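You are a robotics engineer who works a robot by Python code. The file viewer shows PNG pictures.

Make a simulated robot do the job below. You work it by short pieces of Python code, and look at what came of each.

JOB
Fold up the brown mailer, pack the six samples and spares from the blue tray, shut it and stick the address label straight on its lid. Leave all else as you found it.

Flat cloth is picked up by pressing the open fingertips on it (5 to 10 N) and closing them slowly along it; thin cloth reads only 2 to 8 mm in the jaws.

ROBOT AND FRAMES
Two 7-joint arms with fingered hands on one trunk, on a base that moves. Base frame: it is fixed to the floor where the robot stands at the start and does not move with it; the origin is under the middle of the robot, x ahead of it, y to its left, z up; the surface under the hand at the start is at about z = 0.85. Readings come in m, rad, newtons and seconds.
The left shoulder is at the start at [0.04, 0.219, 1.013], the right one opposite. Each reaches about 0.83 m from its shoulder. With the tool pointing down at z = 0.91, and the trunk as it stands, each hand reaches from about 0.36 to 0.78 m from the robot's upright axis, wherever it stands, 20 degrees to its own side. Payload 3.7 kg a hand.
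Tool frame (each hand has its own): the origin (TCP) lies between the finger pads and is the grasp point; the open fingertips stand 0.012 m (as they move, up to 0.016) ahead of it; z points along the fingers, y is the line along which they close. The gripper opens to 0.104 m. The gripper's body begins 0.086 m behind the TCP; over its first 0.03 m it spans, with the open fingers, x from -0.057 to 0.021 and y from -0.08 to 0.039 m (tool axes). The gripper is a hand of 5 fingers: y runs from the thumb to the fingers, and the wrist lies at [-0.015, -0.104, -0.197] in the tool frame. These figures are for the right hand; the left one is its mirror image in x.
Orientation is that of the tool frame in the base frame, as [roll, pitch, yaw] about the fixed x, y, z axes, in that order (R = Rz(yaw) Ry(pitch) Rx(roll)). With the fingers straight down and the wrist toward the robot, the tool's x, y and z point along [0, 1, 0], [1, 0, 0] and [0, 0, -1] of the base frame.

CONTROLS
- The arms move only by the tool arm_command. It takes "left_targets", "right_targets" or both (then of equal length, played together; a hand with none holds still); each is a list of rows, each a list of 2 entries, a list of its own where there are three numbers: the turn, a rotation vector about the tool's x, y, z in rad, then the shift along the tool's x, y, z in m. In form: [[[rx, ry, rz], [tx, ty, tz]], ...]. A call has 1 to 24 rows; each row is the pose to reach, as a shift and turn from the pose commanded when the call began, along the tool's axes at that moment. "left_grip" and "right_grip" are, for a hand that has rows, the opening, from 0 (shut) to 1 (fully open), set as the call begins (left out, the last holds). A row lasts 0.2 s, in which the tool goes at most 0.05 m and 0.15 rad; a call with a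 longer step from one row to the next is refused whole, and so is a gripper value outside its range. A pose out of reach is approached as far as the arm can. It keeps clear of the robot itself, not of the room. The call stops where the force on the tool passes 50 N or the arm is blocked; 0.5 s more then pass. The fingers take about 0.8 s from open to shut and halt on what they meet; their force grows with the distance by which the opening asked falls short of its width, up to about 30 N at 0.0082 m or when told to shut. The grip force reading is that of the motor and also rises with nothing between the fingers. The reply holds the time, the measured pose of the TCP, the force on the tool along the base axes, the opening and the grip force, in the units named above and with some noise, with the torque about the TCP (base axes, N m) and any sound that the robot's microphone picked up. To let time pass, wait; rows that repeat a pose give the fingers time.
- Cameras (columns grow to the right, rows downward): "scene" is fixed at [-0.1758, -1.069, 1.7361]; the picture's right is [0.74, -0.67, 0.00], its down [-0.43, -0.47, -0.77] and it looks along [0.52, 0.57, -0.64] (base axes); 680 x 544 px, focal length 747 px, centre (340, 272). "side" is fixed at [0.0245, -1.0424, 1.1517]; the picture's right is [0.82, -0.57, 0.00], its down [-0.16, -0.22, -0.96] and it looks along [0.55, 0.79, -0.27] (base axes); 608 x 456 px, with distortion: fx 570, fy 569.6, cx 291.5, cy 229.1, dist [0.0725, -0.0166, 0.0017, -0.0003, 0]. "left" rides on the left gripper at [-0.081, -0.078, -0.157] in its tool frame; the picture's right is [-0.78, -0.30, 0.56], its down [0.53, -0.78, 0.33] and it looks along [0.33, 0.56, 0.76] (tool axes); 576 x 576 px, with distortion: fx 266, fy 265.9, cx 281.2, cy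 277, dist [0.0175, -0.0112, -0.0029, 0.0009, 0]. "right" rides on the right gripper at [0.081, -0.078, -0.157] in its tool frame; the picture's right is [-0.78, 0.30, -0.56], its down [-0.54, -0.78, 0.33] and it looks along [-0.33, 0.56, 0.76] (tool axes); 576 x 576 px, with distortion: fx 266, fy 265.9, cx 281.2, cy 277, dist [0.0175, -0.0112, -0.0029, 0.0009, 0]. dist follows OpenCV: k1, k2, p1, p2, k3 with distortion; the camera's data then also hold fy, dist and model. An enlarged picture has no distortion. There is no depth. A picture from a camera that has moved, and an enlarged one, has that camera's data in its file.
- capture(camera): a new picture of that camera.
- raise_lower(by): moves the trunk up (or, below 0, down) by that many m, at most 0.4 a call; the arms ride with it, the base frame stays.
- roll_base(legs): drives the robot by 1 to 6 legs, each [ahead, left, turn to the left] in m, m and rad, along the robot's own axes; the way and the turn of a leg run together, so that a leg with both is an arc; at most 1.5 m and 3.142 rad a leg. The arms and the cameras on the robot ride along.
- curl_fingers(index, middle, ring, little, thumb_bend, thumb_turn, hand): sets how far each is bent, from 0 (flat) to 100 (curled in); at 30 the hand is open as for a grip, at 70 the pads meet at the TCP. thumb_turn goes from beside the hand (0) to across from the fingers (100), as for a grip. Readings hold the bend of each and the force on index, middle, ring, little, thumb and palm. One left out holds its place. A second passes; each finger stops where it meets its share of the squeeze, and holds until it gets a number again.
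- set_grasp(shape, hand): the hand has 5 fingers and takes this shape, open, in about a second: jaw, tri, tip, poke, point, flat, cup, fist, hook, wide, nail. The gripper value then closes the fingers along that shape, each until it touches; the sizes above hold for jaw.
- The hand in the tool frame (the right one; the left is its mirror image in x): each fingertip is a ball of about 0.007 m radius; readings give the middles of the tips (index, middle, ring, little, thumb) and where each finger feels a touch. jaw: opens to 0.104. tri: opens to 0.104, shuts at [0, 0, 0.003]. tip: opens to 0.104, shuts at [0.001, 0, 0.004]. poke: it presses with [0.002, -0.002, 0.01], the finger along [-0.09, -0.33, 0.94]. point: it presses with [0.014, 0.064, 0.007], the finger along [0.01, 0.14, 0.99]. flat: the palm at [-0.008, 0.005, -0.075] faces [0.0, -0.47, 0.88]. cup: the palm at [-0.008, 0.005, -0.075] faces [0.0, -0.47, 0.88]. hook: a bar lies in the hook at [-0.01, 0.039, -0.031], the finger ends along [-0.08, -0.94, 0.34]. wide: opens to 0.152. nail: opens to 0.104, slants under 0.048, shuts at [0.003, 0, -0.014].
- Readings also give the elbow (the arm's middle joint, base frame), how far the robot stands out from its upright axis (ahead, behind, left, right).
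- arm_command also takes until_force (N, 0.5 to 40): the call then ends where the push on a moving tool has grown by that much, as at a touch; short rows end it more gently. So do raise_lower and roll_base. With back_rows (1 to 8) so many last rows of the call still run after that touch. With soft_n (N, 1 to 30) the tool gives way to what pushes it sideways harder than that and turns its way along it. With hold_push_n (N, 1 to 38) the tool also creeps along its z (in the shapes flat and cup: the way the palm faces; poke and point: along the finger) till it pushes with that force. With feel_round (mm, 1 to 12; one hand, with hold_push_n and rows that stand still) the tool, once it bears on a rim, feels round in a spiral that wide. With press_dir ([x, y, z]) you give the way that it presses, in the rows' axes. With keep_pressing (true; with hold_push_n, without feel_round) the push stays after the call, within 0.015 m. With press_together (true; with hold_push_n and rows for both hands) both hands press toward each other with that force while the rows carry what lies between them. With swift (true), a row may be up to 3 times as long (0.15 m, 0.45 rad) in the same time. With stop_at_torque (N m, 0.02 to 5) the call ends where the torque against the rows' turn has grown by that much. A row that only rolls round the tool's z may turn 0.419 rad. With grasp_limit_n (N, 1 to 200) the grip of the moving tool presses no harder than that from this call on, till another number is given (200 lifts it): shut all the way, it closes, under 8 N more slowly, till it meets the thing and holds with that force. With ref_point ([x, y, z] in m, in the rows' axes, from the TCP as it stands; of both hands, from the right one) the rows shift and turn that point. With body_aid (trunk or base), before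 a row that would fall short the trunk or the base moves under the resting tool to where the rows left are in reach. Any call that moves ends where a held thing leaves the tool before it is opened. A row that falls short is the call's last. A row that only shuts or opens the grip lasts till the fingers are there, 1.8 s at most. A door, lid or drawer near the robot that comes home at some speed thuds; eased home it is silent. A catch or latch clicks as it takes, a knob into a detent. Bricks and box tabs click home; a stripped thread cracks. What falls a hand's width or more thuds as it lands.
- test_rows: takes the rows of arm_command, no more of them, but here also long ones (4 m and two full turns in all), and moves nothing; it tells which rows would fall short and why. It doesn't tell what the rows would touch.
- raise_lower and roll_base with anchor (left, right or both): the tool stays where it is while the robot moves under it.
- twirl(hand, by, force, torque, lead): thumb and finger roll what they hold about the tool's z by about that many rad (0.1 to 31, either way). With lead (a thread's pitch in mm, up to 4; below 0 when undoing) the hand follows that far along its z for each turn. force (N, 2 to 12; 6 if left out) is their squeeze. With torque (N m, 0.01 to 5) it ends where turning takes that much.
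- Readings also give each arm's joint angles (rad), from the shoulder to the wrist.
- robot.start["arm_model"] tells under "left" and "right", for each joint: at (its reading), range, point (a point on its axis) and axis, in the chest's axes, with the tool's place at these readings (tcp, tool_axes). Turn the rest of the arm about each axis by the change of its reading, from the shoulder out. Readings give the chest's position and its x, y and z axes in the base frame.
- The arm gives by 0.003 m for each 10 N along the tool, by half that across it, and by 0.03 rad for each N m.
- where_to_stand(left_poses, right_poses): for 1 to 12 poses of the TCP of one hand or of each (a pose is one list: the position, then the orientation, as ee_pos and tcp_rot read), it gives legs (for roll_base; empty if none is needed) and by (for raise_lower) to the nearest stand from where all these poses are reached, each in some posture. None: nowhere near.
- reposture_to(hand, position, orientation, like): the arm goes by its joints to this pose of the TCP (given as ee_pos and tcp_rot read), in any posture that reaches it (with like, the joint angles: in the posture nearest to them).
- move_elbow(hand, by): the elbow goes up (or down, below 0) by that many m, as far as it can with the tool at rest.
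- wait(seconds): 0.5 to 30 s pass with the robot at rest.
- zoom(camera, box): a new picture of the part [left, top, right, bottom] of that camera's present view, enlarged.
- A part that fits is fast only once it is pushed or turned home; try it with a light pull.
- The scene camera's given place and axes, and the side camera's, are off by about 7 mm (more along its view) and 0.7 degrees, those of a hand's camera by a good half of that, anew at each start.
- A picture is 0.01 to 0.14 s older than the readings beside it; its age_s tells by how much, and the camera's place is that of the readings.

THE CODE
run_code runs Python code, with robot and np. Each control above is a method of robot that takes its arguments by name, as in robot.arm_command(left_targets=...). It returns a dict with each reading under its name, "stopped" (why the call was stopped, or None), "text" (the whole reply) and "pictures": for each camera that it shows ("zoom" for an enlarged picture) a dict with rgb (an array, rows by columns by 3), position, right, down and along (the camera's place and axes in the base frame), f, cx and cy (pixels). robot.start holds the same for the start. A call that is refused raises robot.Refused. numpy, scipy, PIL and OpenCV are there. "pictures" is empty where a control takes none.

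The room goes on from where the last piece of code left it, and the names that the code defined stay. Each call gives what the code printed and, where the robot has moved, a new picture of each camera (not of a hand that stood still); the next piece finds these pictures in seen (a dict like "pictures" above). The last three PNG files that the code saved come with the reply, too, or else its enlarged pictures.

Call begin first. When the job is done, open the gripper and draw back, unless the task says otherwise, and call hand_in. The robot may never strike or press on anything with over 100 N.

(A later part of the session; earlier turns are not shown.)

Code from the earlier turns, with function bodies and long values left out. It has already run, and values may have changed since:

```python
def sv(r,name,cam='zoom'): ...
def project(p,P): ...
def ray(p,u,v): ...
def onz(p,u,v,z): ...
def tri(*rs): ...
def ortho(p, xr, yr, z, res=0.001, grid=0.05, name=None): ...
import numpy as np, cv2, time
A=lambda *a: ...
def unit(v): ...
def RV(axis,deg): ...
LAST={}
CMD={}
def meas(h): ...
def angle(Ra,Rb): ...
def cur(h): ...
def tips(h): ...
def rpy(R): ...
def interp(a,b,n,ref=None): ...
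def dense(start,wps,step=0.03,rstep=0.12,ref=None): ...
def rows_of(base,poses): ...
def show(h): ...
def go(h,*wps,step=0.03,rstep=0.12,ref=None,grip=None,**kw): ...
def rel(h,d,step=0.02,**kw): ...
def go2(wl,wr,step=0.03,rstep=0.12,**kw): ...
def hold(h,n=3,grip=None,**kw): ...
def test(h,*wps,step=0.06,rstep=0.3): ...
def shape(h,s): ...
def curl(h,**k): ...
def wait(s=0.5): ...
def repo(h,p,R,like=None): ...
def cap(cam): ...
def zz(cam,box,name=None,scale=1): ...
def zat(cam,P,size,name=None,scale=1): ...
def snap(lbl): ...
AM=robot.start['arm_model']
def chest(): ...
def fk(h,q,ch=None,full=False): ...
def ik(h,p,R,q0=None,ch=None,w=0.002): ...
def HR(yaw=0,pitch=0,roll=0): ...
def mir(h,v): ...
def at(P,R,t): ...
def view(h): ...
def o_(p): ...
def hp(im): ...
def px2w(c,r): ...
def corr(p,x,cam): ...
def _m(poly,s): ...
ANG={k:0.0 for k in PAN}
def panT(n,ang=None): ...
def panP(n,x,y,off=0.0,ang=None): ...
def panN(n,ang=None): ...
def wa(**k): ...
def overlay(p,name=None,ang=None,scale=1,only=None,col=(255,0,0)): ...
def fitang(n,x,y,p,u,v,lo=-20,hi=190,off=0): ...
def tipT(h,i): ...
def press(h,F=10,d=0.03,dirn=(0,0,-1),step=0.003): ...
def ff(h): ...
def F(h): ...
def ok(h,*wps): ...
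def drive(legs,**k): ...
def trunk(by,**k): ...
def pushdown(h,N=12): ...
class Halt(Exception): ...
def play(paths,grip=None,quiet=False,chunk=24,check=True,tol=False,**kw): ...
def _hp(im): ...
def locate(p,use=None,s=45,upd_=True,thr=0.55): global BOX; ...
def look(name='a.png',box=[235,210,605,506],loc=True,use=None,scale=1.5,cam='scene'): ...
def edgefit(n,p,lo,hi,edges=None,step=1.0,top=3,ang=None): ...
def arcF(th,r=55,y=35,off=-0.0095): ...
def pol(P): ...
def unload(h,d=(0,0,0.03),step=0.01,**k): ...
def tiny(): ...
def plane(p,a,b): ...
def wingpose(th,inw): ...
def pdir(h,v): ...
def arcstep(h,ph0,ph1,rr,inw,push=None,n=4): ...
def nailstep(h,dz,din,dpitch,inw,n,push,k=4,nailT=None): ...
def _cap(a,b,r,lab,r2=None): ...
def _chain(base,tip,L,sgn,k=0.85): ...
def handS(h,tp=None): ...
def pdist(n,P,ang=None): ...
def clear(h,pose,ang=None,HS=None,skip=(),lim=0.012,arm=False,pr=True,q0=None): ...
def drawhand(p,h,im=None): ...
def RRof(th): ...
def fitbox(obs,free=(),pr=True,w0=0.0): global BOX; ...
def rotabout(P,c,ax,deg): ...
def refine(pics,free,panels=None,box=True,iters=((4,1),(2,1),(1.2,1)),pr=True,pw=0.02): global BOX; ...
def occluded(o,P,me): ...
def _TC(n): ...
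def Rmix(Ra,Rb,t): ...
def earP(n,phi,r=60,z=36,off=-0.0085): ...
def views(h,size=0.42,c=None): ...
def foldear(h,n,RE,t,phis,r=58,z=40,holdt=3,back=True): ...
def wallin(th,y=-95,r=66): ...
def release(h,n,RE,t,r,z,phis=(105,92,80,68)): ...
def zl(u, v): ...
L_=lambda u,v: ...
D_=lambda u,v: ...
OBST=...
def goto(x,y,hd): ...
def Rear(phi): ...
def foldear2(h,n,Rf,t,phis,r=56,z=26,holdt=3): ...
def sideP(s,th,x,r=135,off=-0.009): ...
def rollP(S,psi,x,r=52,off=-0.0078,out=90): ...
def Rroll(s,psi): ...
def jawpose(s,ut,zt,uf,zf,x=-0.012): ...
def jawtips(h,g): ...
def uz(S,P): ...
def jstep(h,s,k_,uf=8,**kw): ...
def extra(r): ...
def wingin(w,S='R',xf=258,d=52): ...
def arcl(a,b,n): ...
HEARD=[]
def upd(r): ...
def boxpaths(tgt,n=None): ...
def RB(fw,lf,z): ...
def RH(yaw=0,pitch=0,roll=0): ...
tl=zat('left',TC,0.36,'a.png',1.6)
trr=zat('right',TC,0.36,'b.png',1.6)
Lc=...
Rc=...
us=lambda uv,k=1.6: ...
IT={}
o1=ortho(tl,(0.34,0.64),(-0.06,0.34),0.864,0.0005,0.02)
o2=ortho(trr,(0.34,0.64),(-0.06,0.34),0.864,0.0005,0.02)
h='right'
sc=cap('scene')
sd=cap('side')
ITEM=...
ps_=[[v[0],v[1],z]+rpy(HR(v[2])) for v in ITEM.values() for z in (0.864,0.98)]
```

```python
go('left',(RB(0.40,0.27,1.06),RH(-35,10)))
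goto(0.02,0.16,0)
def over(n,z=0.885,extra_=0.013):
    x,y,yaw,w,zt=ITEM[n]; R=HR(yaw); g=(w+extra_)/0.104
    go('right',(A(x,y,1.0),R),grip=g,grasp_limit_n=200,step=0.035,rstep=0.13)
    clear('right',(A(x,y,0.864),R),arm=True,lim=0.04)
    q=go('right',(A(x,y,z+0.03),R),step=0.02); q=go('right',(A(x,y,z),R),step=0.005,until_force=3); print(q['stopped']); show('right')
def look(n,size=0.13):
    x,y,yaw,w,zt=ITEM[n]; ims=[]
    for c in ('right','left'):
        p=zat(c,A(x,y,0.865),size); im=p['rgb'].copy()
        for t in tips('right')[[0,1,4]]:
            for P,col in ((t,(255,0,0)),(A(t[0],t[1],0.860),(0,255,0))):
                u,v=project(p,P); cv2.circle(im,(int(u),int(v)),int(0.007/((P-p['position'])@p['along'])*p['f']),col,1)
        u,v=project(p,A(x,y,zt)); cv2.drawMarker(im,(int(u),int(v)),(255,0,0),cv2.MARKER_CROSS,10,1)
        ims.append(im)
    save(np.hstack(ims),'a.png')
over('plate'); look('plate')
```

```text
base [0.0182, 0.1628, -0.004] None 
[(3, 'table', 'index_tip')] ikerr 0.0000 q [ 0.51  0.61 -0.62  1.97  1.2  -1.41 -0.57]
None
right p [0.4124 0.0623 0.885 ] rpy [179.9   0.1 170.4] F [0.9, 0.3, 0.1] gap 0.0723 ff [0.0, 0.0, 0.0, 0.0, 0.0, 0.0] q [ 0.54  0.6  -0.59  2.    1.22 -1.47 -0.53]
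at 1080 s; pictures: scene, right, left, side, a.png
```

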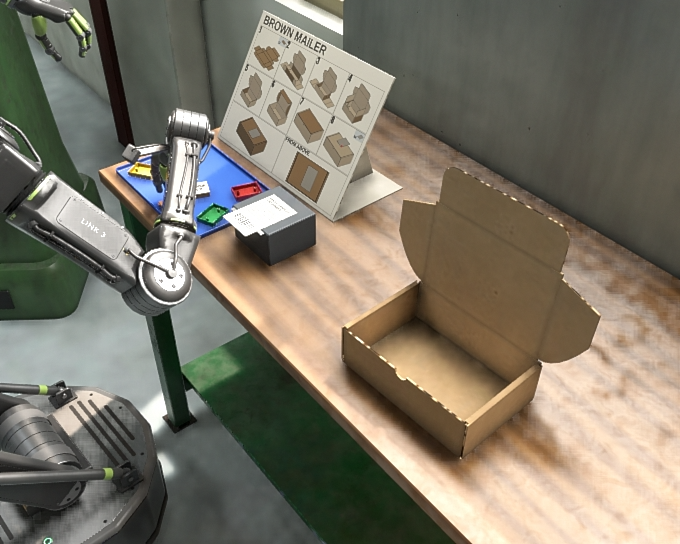

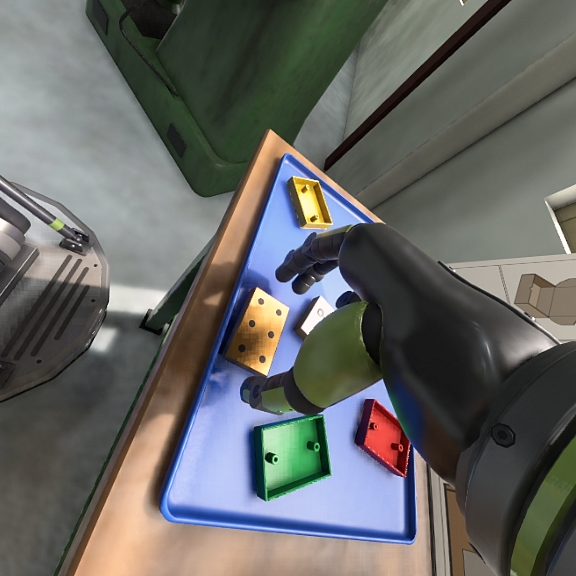

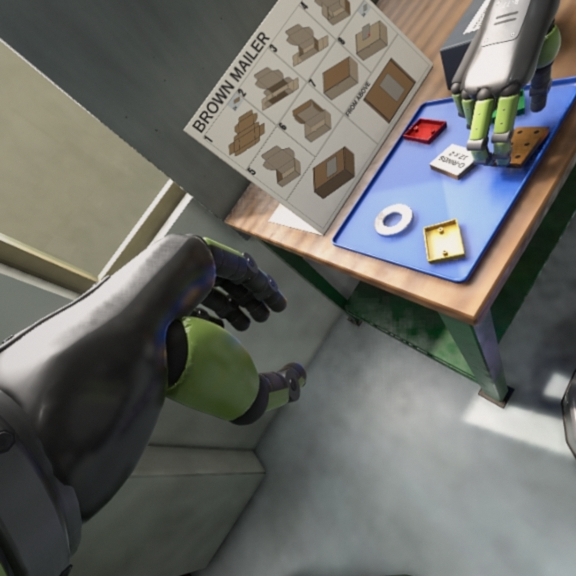

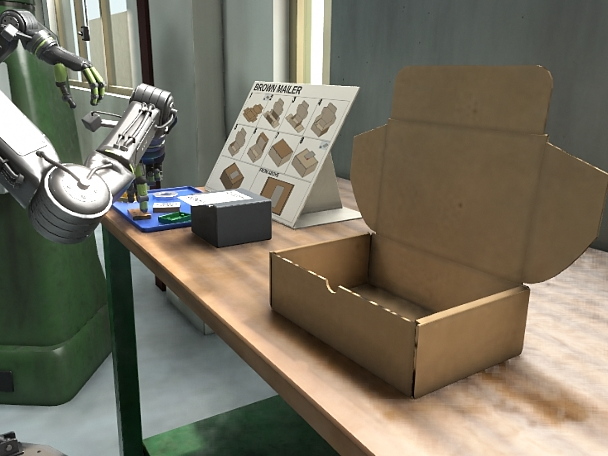

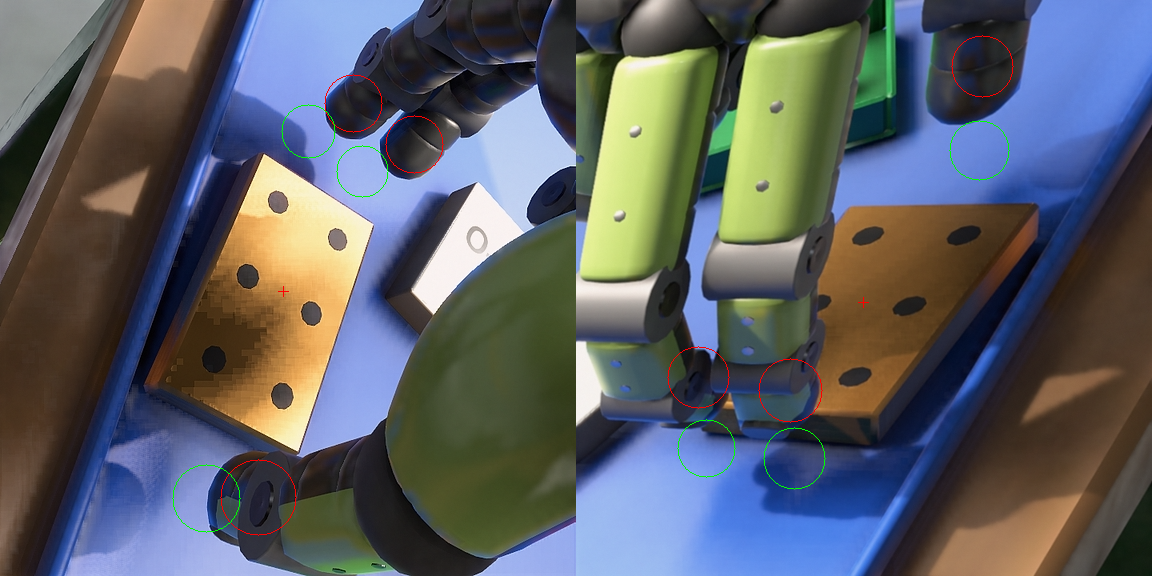

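```python
def grab(n,lim=14):
    x,y,yaw,w,zt=ITEM[n]; R=HR(yaw)
    q=go('right',(A(x,y,0.870),R),step=0.004,until_force=2.5)
    if not q['stopped']: q=go('right',(A(x,y,0.861),R),step=0.001,until_force=2.0,quiet=True)
    z=meas('right')[0][2]; print('touch z',z,F('right'),ff('right'),bool(q['stopped']))
    if z>0.869: raise Halt('touched high')
    CMD.pop('right',None); go('right',(A(x,y,z+0.001),R),step=0.001)
    hold('right',6,grip=0,grasp_limit_n=lim); show('right'); ZG[n]=meas('right')[0][2]
    q=rel('right',(0,0,0.012),step=0.003,tol=True); q=rel('right',(0,0,0.03),step=0.008,tol=True); wait(0.5); show('right'); print(LAST['right_touch'],LAST.get('right_mean force'))
ZG={}
grab('plate',18)
save(np.hstack([zat(c,meas('right')[0],0.15)['rgb'] for c in ('right','left')]),'a.png'); zat('side',meas('right')[0],0.2,'b.png')
```

```text
touch z 0.8665 [0.4 0.  0.8] [0.1, 0.4, 0.0, 0.0, 0.0, 0.1] True
right p [0.4117 0.0625 0.8671] rpy [179.9   0.1 170.4] F [0.5, -0.2, -1.2] gap 0.0523 ff [9.0, 8.5, 0.0, 0.0, 17.6, 0.1] q [ 0.51  0.6  -0.6   1.98  1.2  -1.44 -0.56]
right p [0.4125 0.0635 0.9095] rpy [179.9   0.1 170.4] F [0.6, -0.2, -1.1] gap 0.0523 ff [9.0, 8.6, 0.0, 0.0, 17.5, 0.0] q [ 0.59  0.6  -0.57  2.03  1.25 -1.52 -0.48]
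[[0.0091, 0.0299, 0.0037], [-0.009, 0.0292, 0.004], None, None, [-0.0002, -0.031, 0.0027]] [-0.32, -0.08, -1.23]
at 1088 s; pictures: scene, right, side, a.png, b.png
```

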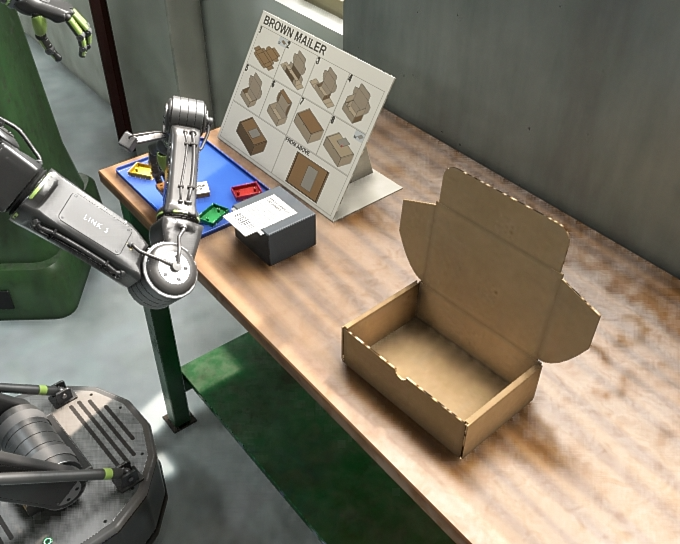

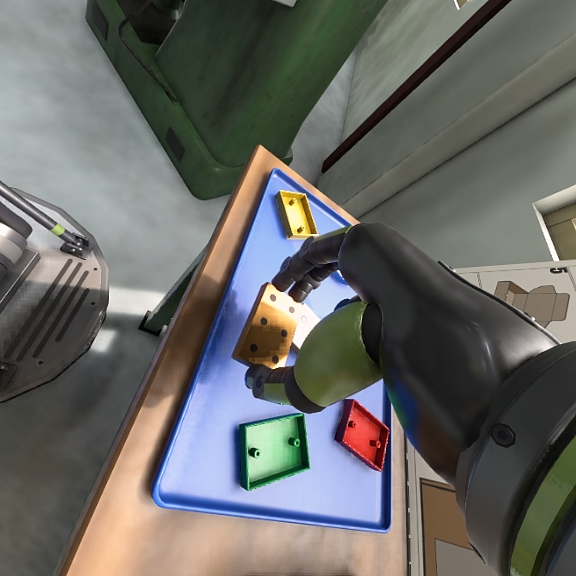

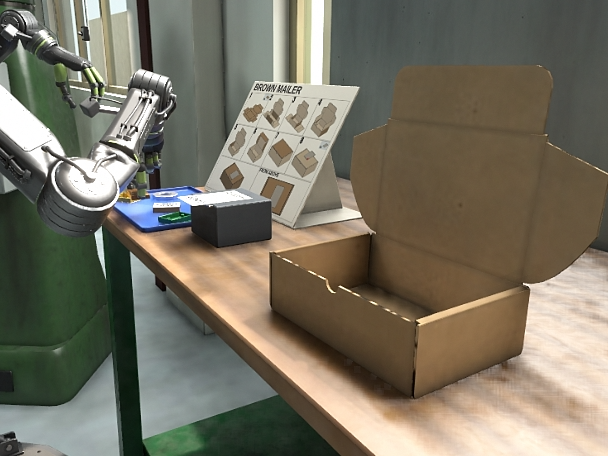

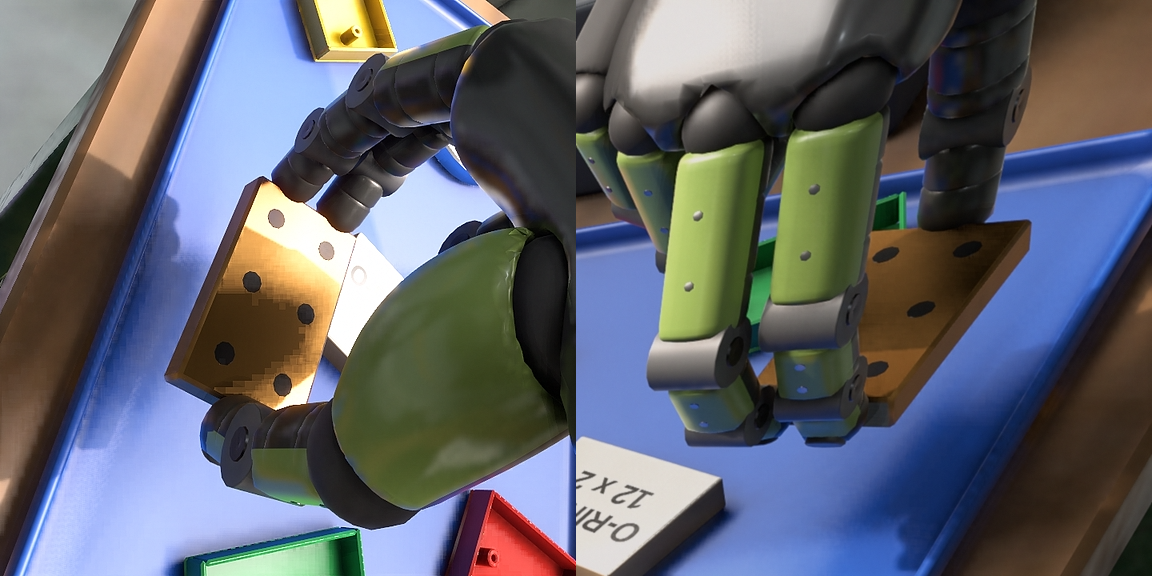

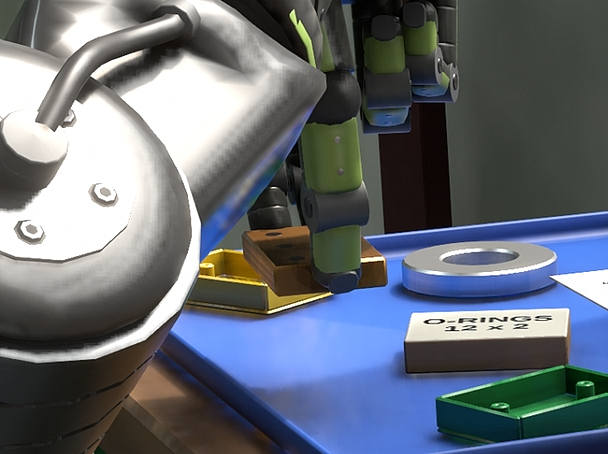

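```python
def carry(by,bx=0.0):
    p,R=cur('right'); go('right',(A(p[0],p[1],1.01),R),step=0.02)
    x0,y0,_=LAST['robot x, y, heading']
    go('right',(A(0.44,y0-0.15,1.01),HR(0)),step=0.02,rstep=0.08)
    goto(0.02,B(0,by,0)[1]+0.15,0); show('right')
    go('right',(B(bx,by,0.12),BR(0)),step=0.015)
    for z in (0.08,0.05,0.017): clear('right',(B(bx,by,z),BR(0)),arm=True,lim=0.015)
carry(0.058)
ps=zat('scene',B(0,0,0.08),0.6); pr_=cap('right'); pd=zat('side',B(0,0,0.06),0.5)
refine([ps,pr_,pd],['back','lid'],iters=((4,1),(2.5,1),(1.5,1)))
overlay(pr_,'a.png')
```

```text
base [0.0244, -0.3836, -0.007] None 
right p [ 0.4421 -0.5366  1.0093] rpy [-179.8    0.1   89.7] F [0.3, -0.1, -1.9] gap 0.0513 ff [9.2, 8.4, 0.1, 0.0, 17.3, 0.1] q [ 1.09  0.75 -0.94  2.32  0.83 -1.84  1.2 ]
[] ikerr 0.0000 q [ 0.92  0.78 -1.04  2.2   0.62 -1.61  1.15]
[] ikerr 0.0000 q [ 0.87  0.79 -1.08  2.17  0.55 -1.54  1.16]
[(3, 'base', 'index_tip'), (6, 'table', 'index_tip'), (13, 'front', 'thenar')] ikerr 0.0000 q [ 0.81  0.79 -1.12  2.13  0.47 -1.46  1.17]
BOX [ 0.471  -0.5935 -0.1758] {'back': 92.3, 'lid': -10.2} n 800 med 0.93
at 1098 s; pictures: scene, right, left, side, a.png
```

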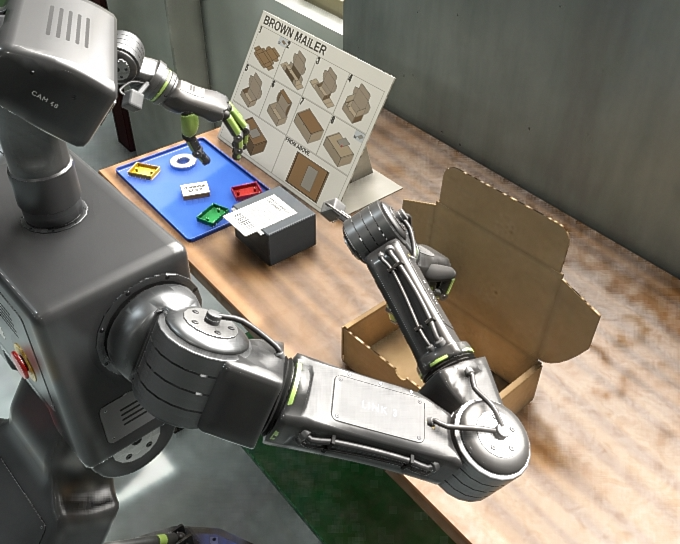

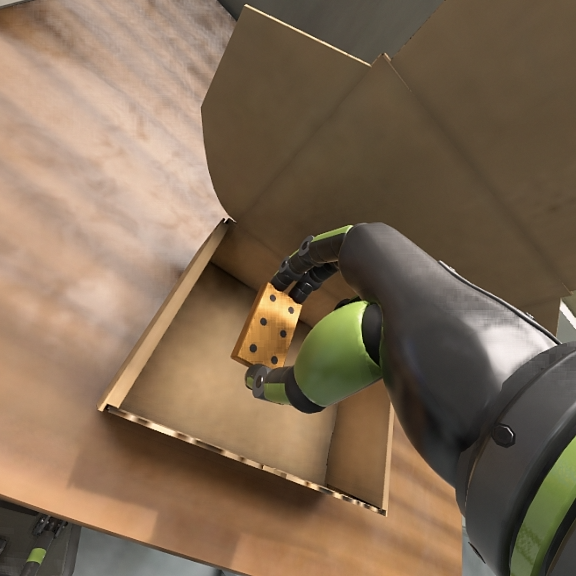

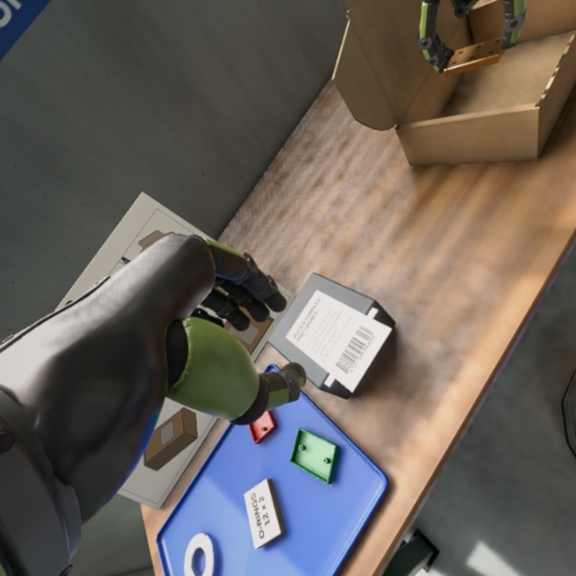

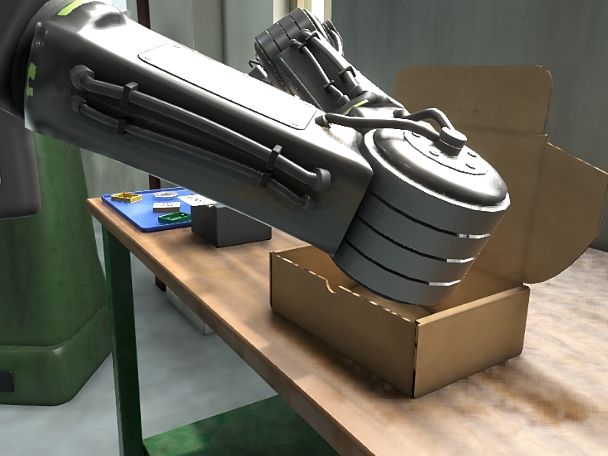

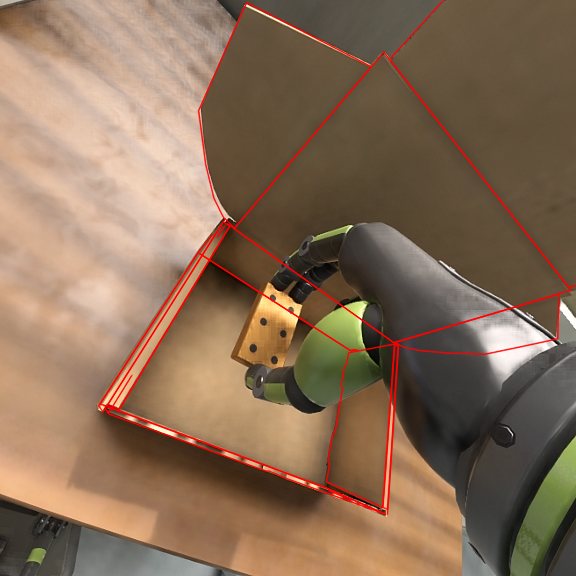

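```python
ANG.update(back=90,lid=-7.5)
def place(n,by,zrest,bx=0.005,yaw=0):
    """zrest: height (box z) of the surface the item goes on"""
    R=BR(yaw); zc=ZG[n]-0.8535+zrest
    go('right',(B(bx,by,0.12),R),step=0.01)
    q=go('right',(B(bx,by,zc+0.008),R),step=0.005,until_force=4)
    if q['stopped']: show('right'); raise Halt('touched early')
    q=go('right',(B(bx,by,zc-0.004),R),step=0.001,until_force=2.5,quiet=True); print('down at',toB(meas('right')[0])[2].round(4),'expected',round(zc,4),F('right'),bool(q['stopped']))
    hold('right',4,grip=(ITEM[n][3]+0.008)/0.104,tol=True); print('open',ff('right'),F('right'))
    q=go('right',(B(bx,by,zc+0.02),R),step=0.004,until_force=4); q=go('right',(B(bx,by,0.12),R),step=0.012,until_force=5)
    go('right',(B(-0.03,by,0.16),R),step=0.02)
place('plate',0.06,0.0033)
zat('right',B(0,0,0),0.3,'a.png')
```

```text
>> stopped in row 14 (right hand): the held thing left the tool; the commanded pose is now the measured one stopped in row 14 (right hand): the held thing left the tool; the commanded pose is now the measured one
right p [ 0.475  -0.531   0.9127] rpy [-179.9    0.2   89.7] F [0.5, -0.3, 0.0] gap 0.0156 ff [0.1, 0.0, 0.1, 0.1, 0.1, 0.0] q [ 0.9   0.75 -1.06  2.16  0.57 -1.58  1.14]
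Traceback (most recent call last):
  File "code124", line 12, in <module>
    place('plate',0.06,0.0033)
    ~~~~~^^^^^^^^^^^^^^^^^^^^^
  File "code124", line 7, in place
    if q['stopped']: show('right'); raise Halt('touched early')
                                    ^^^^^^^^^^^^^^^^^^^^^^^^^^^
Halt: touched early
at 1102 s; pictures: scene, right, side
```

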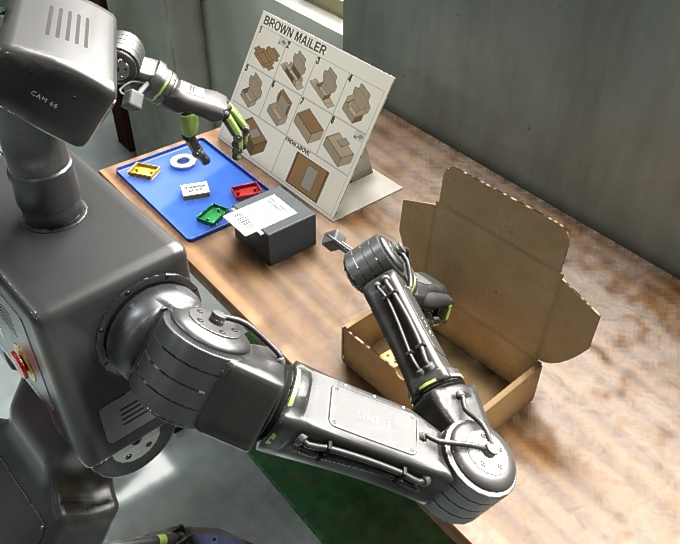

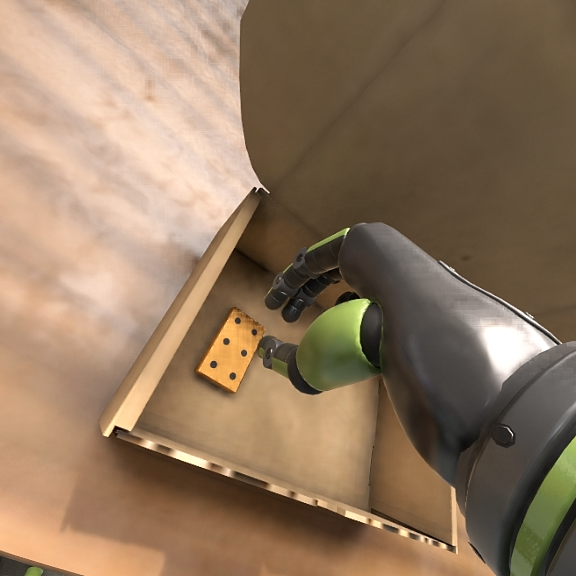

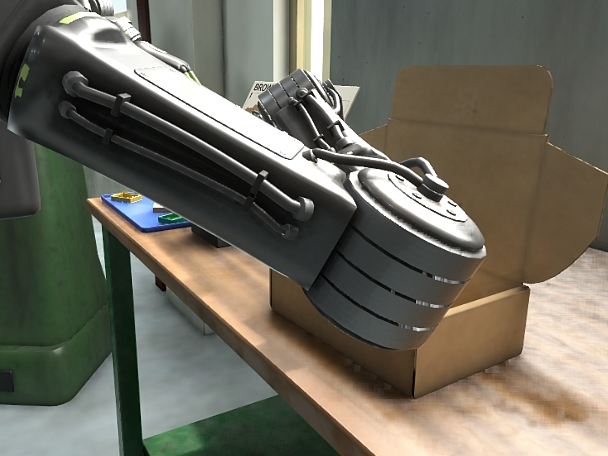

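```python
hold('right',3,grip=0.6,grasp_limit_n=200)
go('right',(B(0.0,0.06,0.13),BR(0)),step=0.012,until_force=5)
go('right',(B(-0.03,0.02,0.16),BR(0)),step=0.02)
p=zat('right',B(0,0.02,0),0.3,'a.png'); save(orthoB(p,(-0.09,0.09),(-0.13,0.13),0.012,0.0004),'b.png'); print(HEARD)
```

```text
[(1018.2, 'click, click')]
at 1108 s; pictures: scene, right, side, a.png, b.png
```

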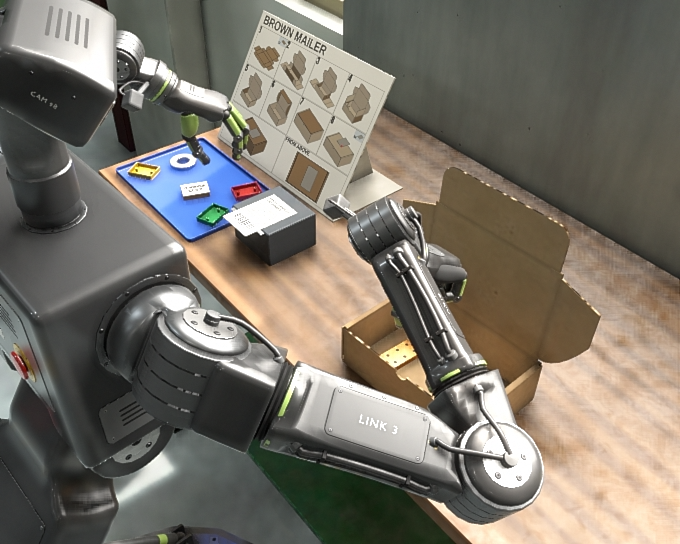

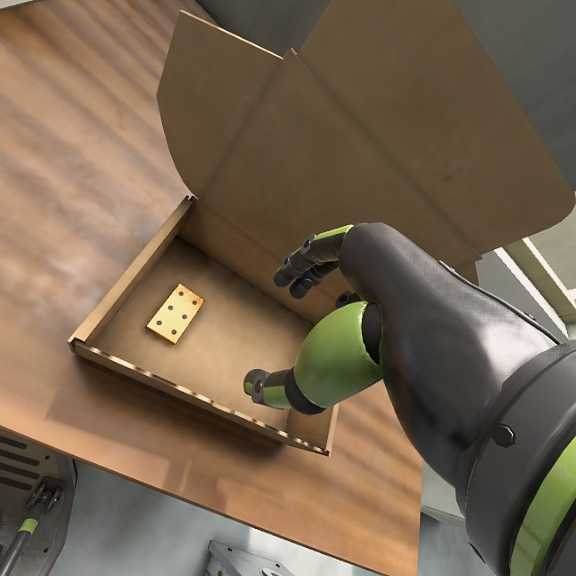

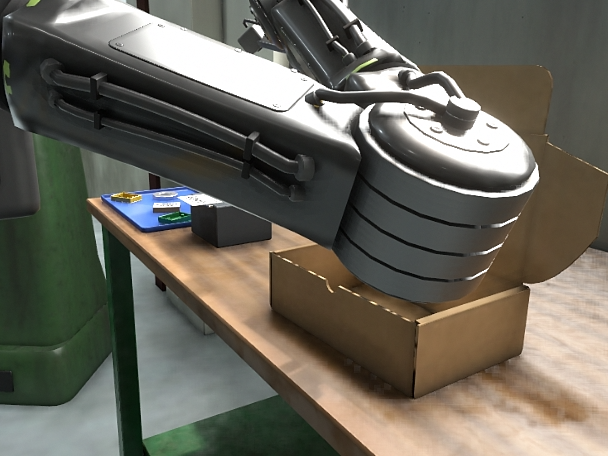

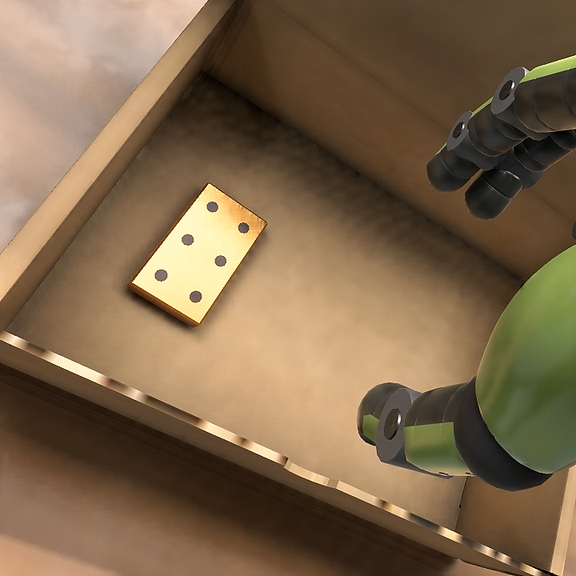

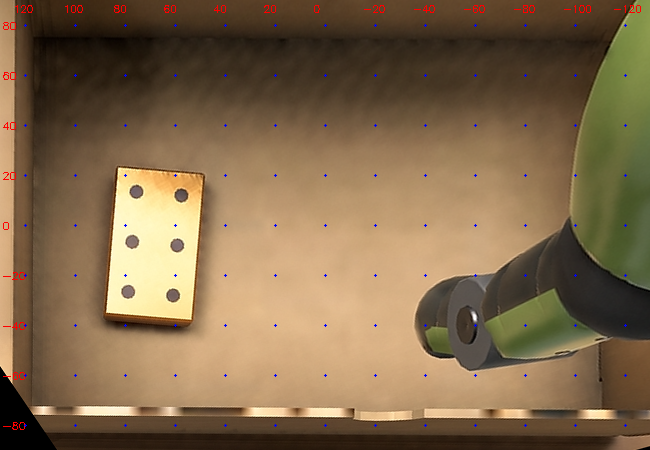

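```python
def totray():
    x0,y0,_=LAST['robot x, y, heading']
    go('right',(A(0.43,y0-0.15,1.02),HR(10)),step=0.025)
    goto(0.02,0.16,0)
totray(); over('oring',extra_=0.012)
def touch(n,pitch=1.0):
    x,y,yaw,w,zt=ITEM[n]; R=HR(yaw,pitch)
    q=go('right',(A(x,y,0.870),R),step=0.004,until_force=3.5)
    if not q['stopped']: q=go('right',(A(x,y,0.858),R),step=0.001,until_force=3.5,quiet=True)
    wait(0.5); z=meas('right')[0][2]; print('touch z',z,F('right'),ff('right'),bool(q['stopped']),tips('right')[[0,1,4],2],LAST['right_touch'])
touch('oring'); look('oring',0.11); zat('side',meas('right')[0],0.15,'b.png')
```

```text
base [0.0197, 0.1684, -0.008] None 
[(4, 'table', 'index_tip')] ikerr 0.0000 q [ 0.84  0.68 -1.01  1.81  1.19 -1.1  -0.23]
None
right p [0.48   0.0856 0.8858] rpy [-179.7    0.1  154.4] F [0.0, 0.2, 0.3] gap 0.052 ff [0.0, 0.1, 0.1, 0.0, 0.0, 0.0] q [ 0.88  0.67 -0.99  1.83  1.2  -1.16 -0.2 ]
touch z 0.8664 [-0.1 -0.6 -0.2] [0.0, 0.0, 0.1, 0.0, 0.5, 0.0] True [0.8629 0.863  0.863 ] [None, None, None, None, [0.004, -0.0388, 0.0125]]
at 1121 s; pictures: scene, right, left, side, a.png, b.png
```

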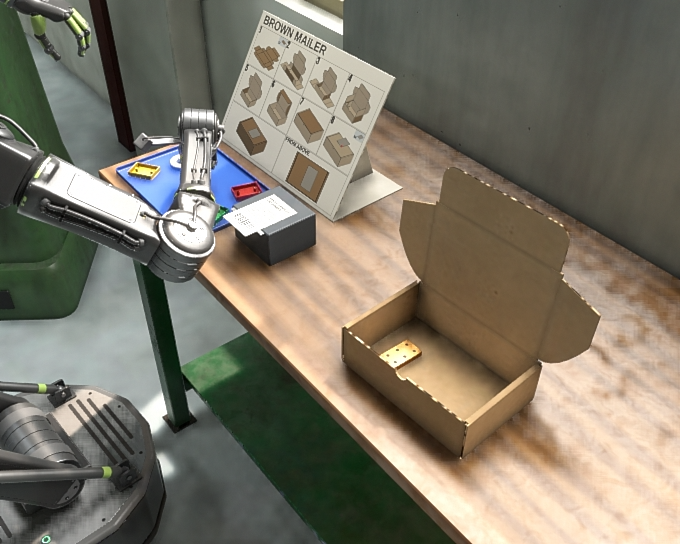

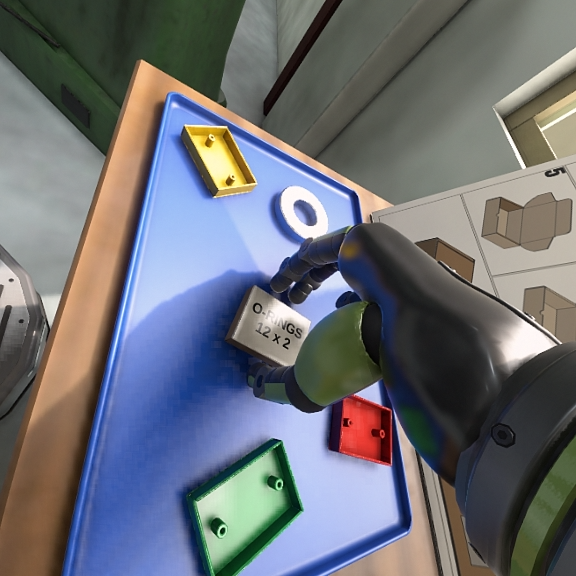

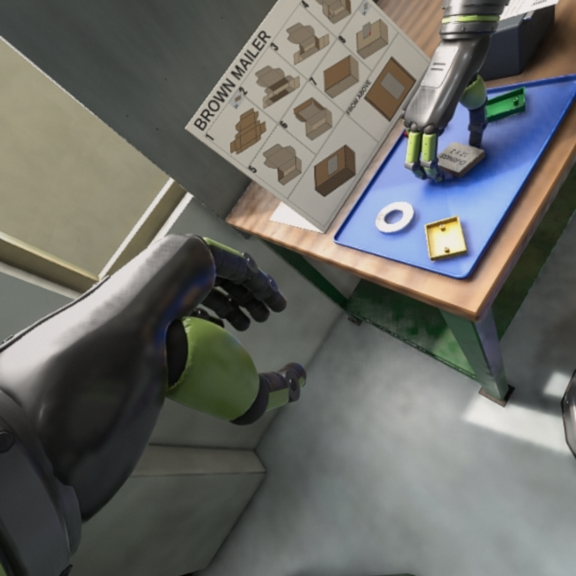

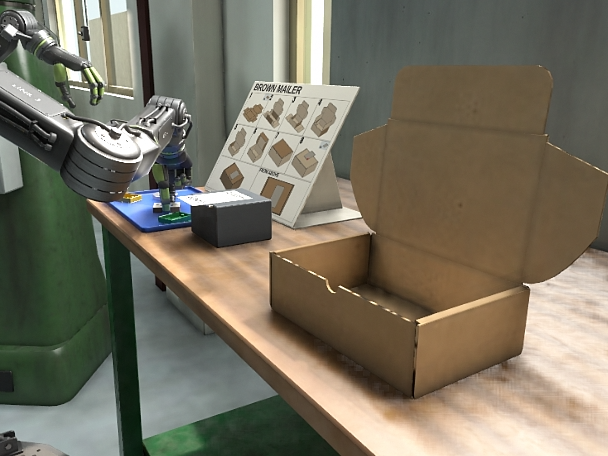

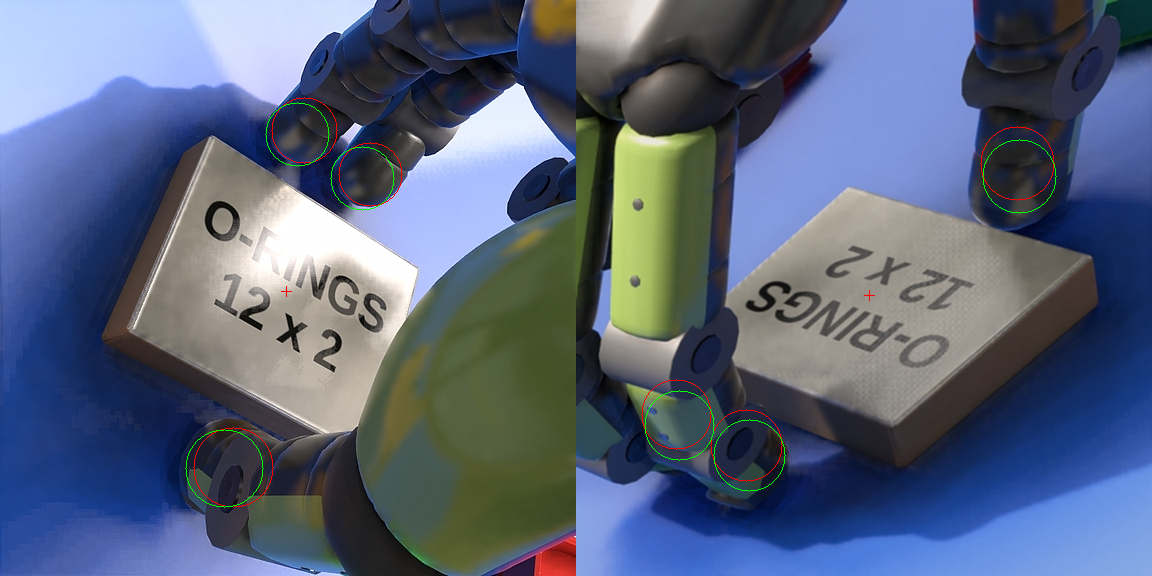

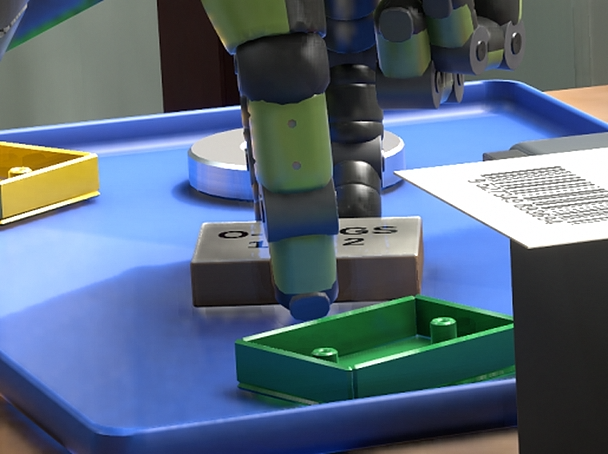

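```python
def closeon(n,lim=5,push=2):
    q=hold('right',10,grip=0,grasp_limit_n=lim,hold_push_n=push,tol=True); show('right'); print(LAST['right_touch']); ZG[n]=meas('right')[0][2]
    CMD.pop('right',None)
    q=rel('right',(0,0,0.012),step=0.004,tol=True)
    for i in range(3):
        wait(3); print(LAST['right_finger_gap'],ff('right'),LAST['right_touch'],LAST.get('right_mean force'))
    print('lift',meas('right')[0][2]-ZG[n])
closeon('oring')
save(np.hstack([zat(c,meas('right')[0],0.11)['rgb'] for c in ('right','left')]),'a.png'); zat('side',meas('right')[0],0.15,'b.png')
```

```text
right p [0.4793 0.0846 0.8664] rpy [179.3   0.2 154.3] F [-0.8, 0.4, -0.1] gap 0.0356 ff [2.6, 2.9, 0.0, 0.1, 6.2, 0.1] q [ 0.83  0.68 -0.99  1.82  1.18 -1.11 -0.22]
[[0.0097, 0.0185, 0.0043], [-0.009, 0.0192, 0.0036], None, None, [0.0002, -0.0235, 0.0036]]
0.0356 [2.8, 2.8, 0.0, 0.0, 5.5, 0.0] [[0.0088, 0.0189, 0.0045], [-0.0088, 0.0193, 0.004], None, None, [0.0004, -0.0228, 0.0031]] [-0.04, 0.16, -0.07]
0.0356 [2.7, 2.8, 0.0, 0.1, 5.5, 0.1] [[0.0096, 0.019, 0.0042], [-0.0085, 0.0195, 0.0043], None, None, [0.0007, -0.0234, 0.0033]] [-0.06, 0.01, -0.14]
0.0352 [2.8, 2.7, 0.0, 0.1, 5.6, 0.0] [[0.0088, 0.0196, 0.0048], [-0.009, 0.0189, 0.0035], None, None, [0.0002, -0.0227, 0.0028]] [-0.04, -0.1, -0.19]
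lift 0.012800000000000034
at 1135 s; pictures: scene, right, side, a.png, b.png
```

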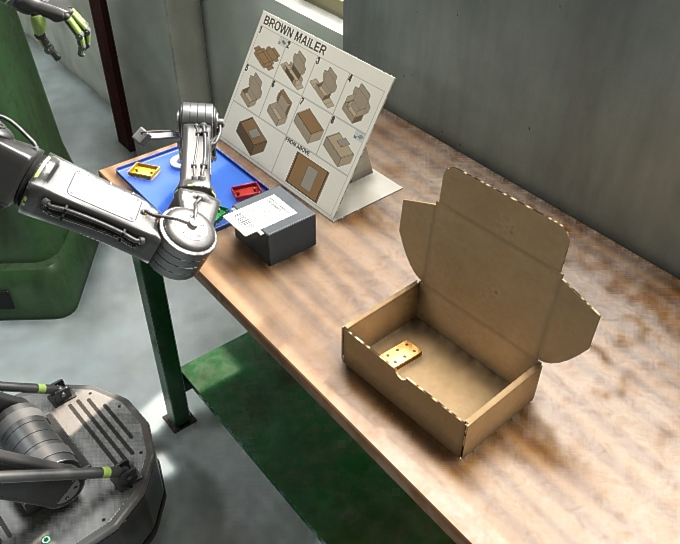

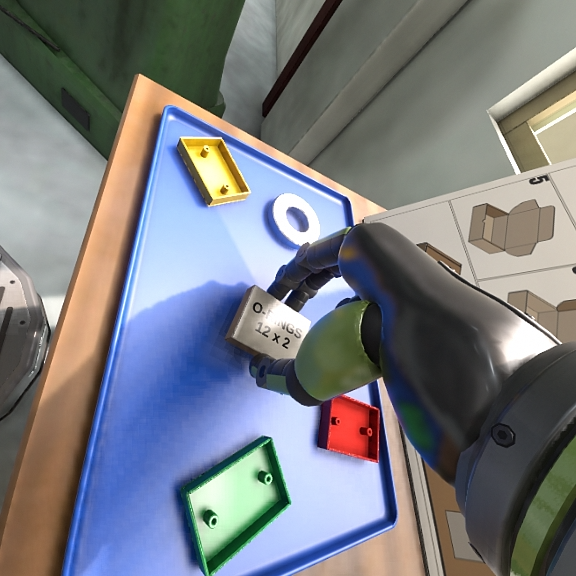

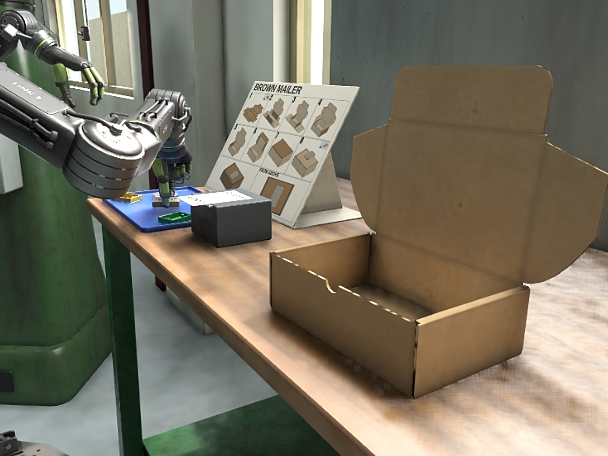

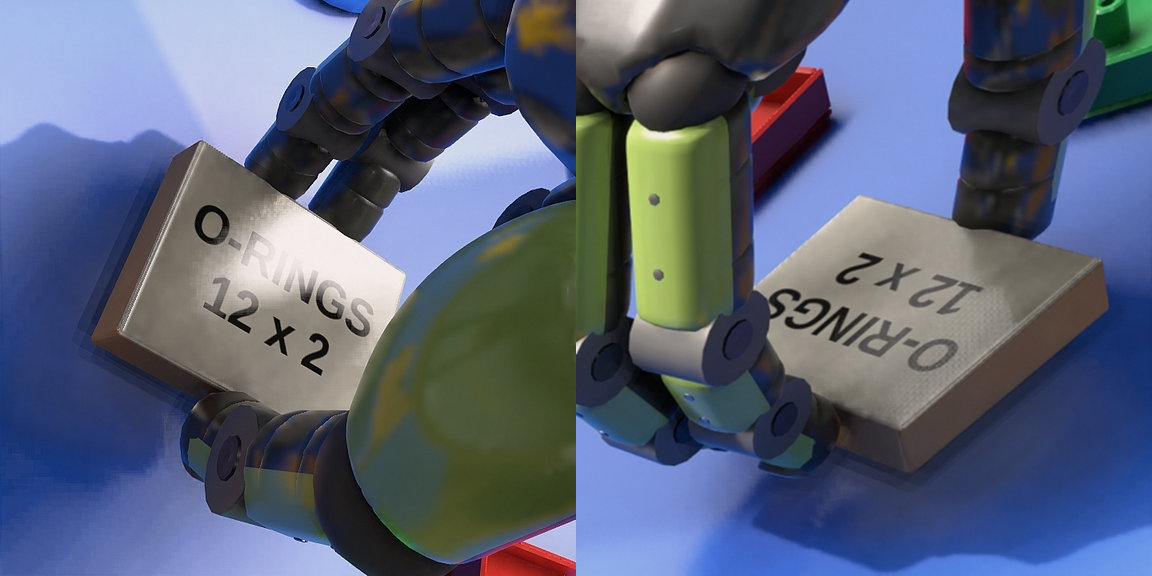

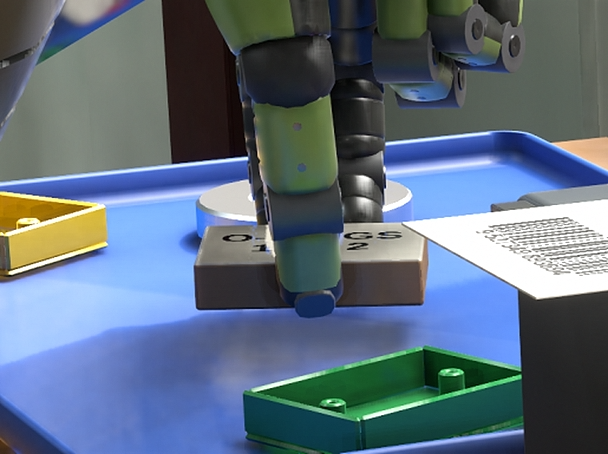

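```python
def creep(T=15):
    bx=[215,270,325,380]
    a=zz('right',bx)['rgb']; wait(T); b=zz('right',bx)['rgb']
    ga,gb=[cv2.cvtColor(i,cv2.COLOR_RGB2GRAY) for i in (a,b)]
    pts=cv2.goodFeaturesToTrack(ga[150:400,80:400],40,0.05,10)+np.float32([80,150])
    p2,st,_=cv2.calcOpticalFlowPyrLK(ga,gb,pts,None,winSize=(31,31))
    d=(p2-pts)[:,0]; mm=0.19/266*110/576*1000
    print('creep mm: median',(np.median(d,0)*mm).round(2),'p90',(np.percentile(np.linalg.norm(d,axis=1),90)*mm).round(2),'gap',LAST['right_finger_gap'])
    save(np.hstack([a,b]),'a.png')
creep()
```

```text
creep mm: median [0.34 0.23] p90 0.63 gap 0.0367
at 1150 s; pictures: scene, side, a.png
```

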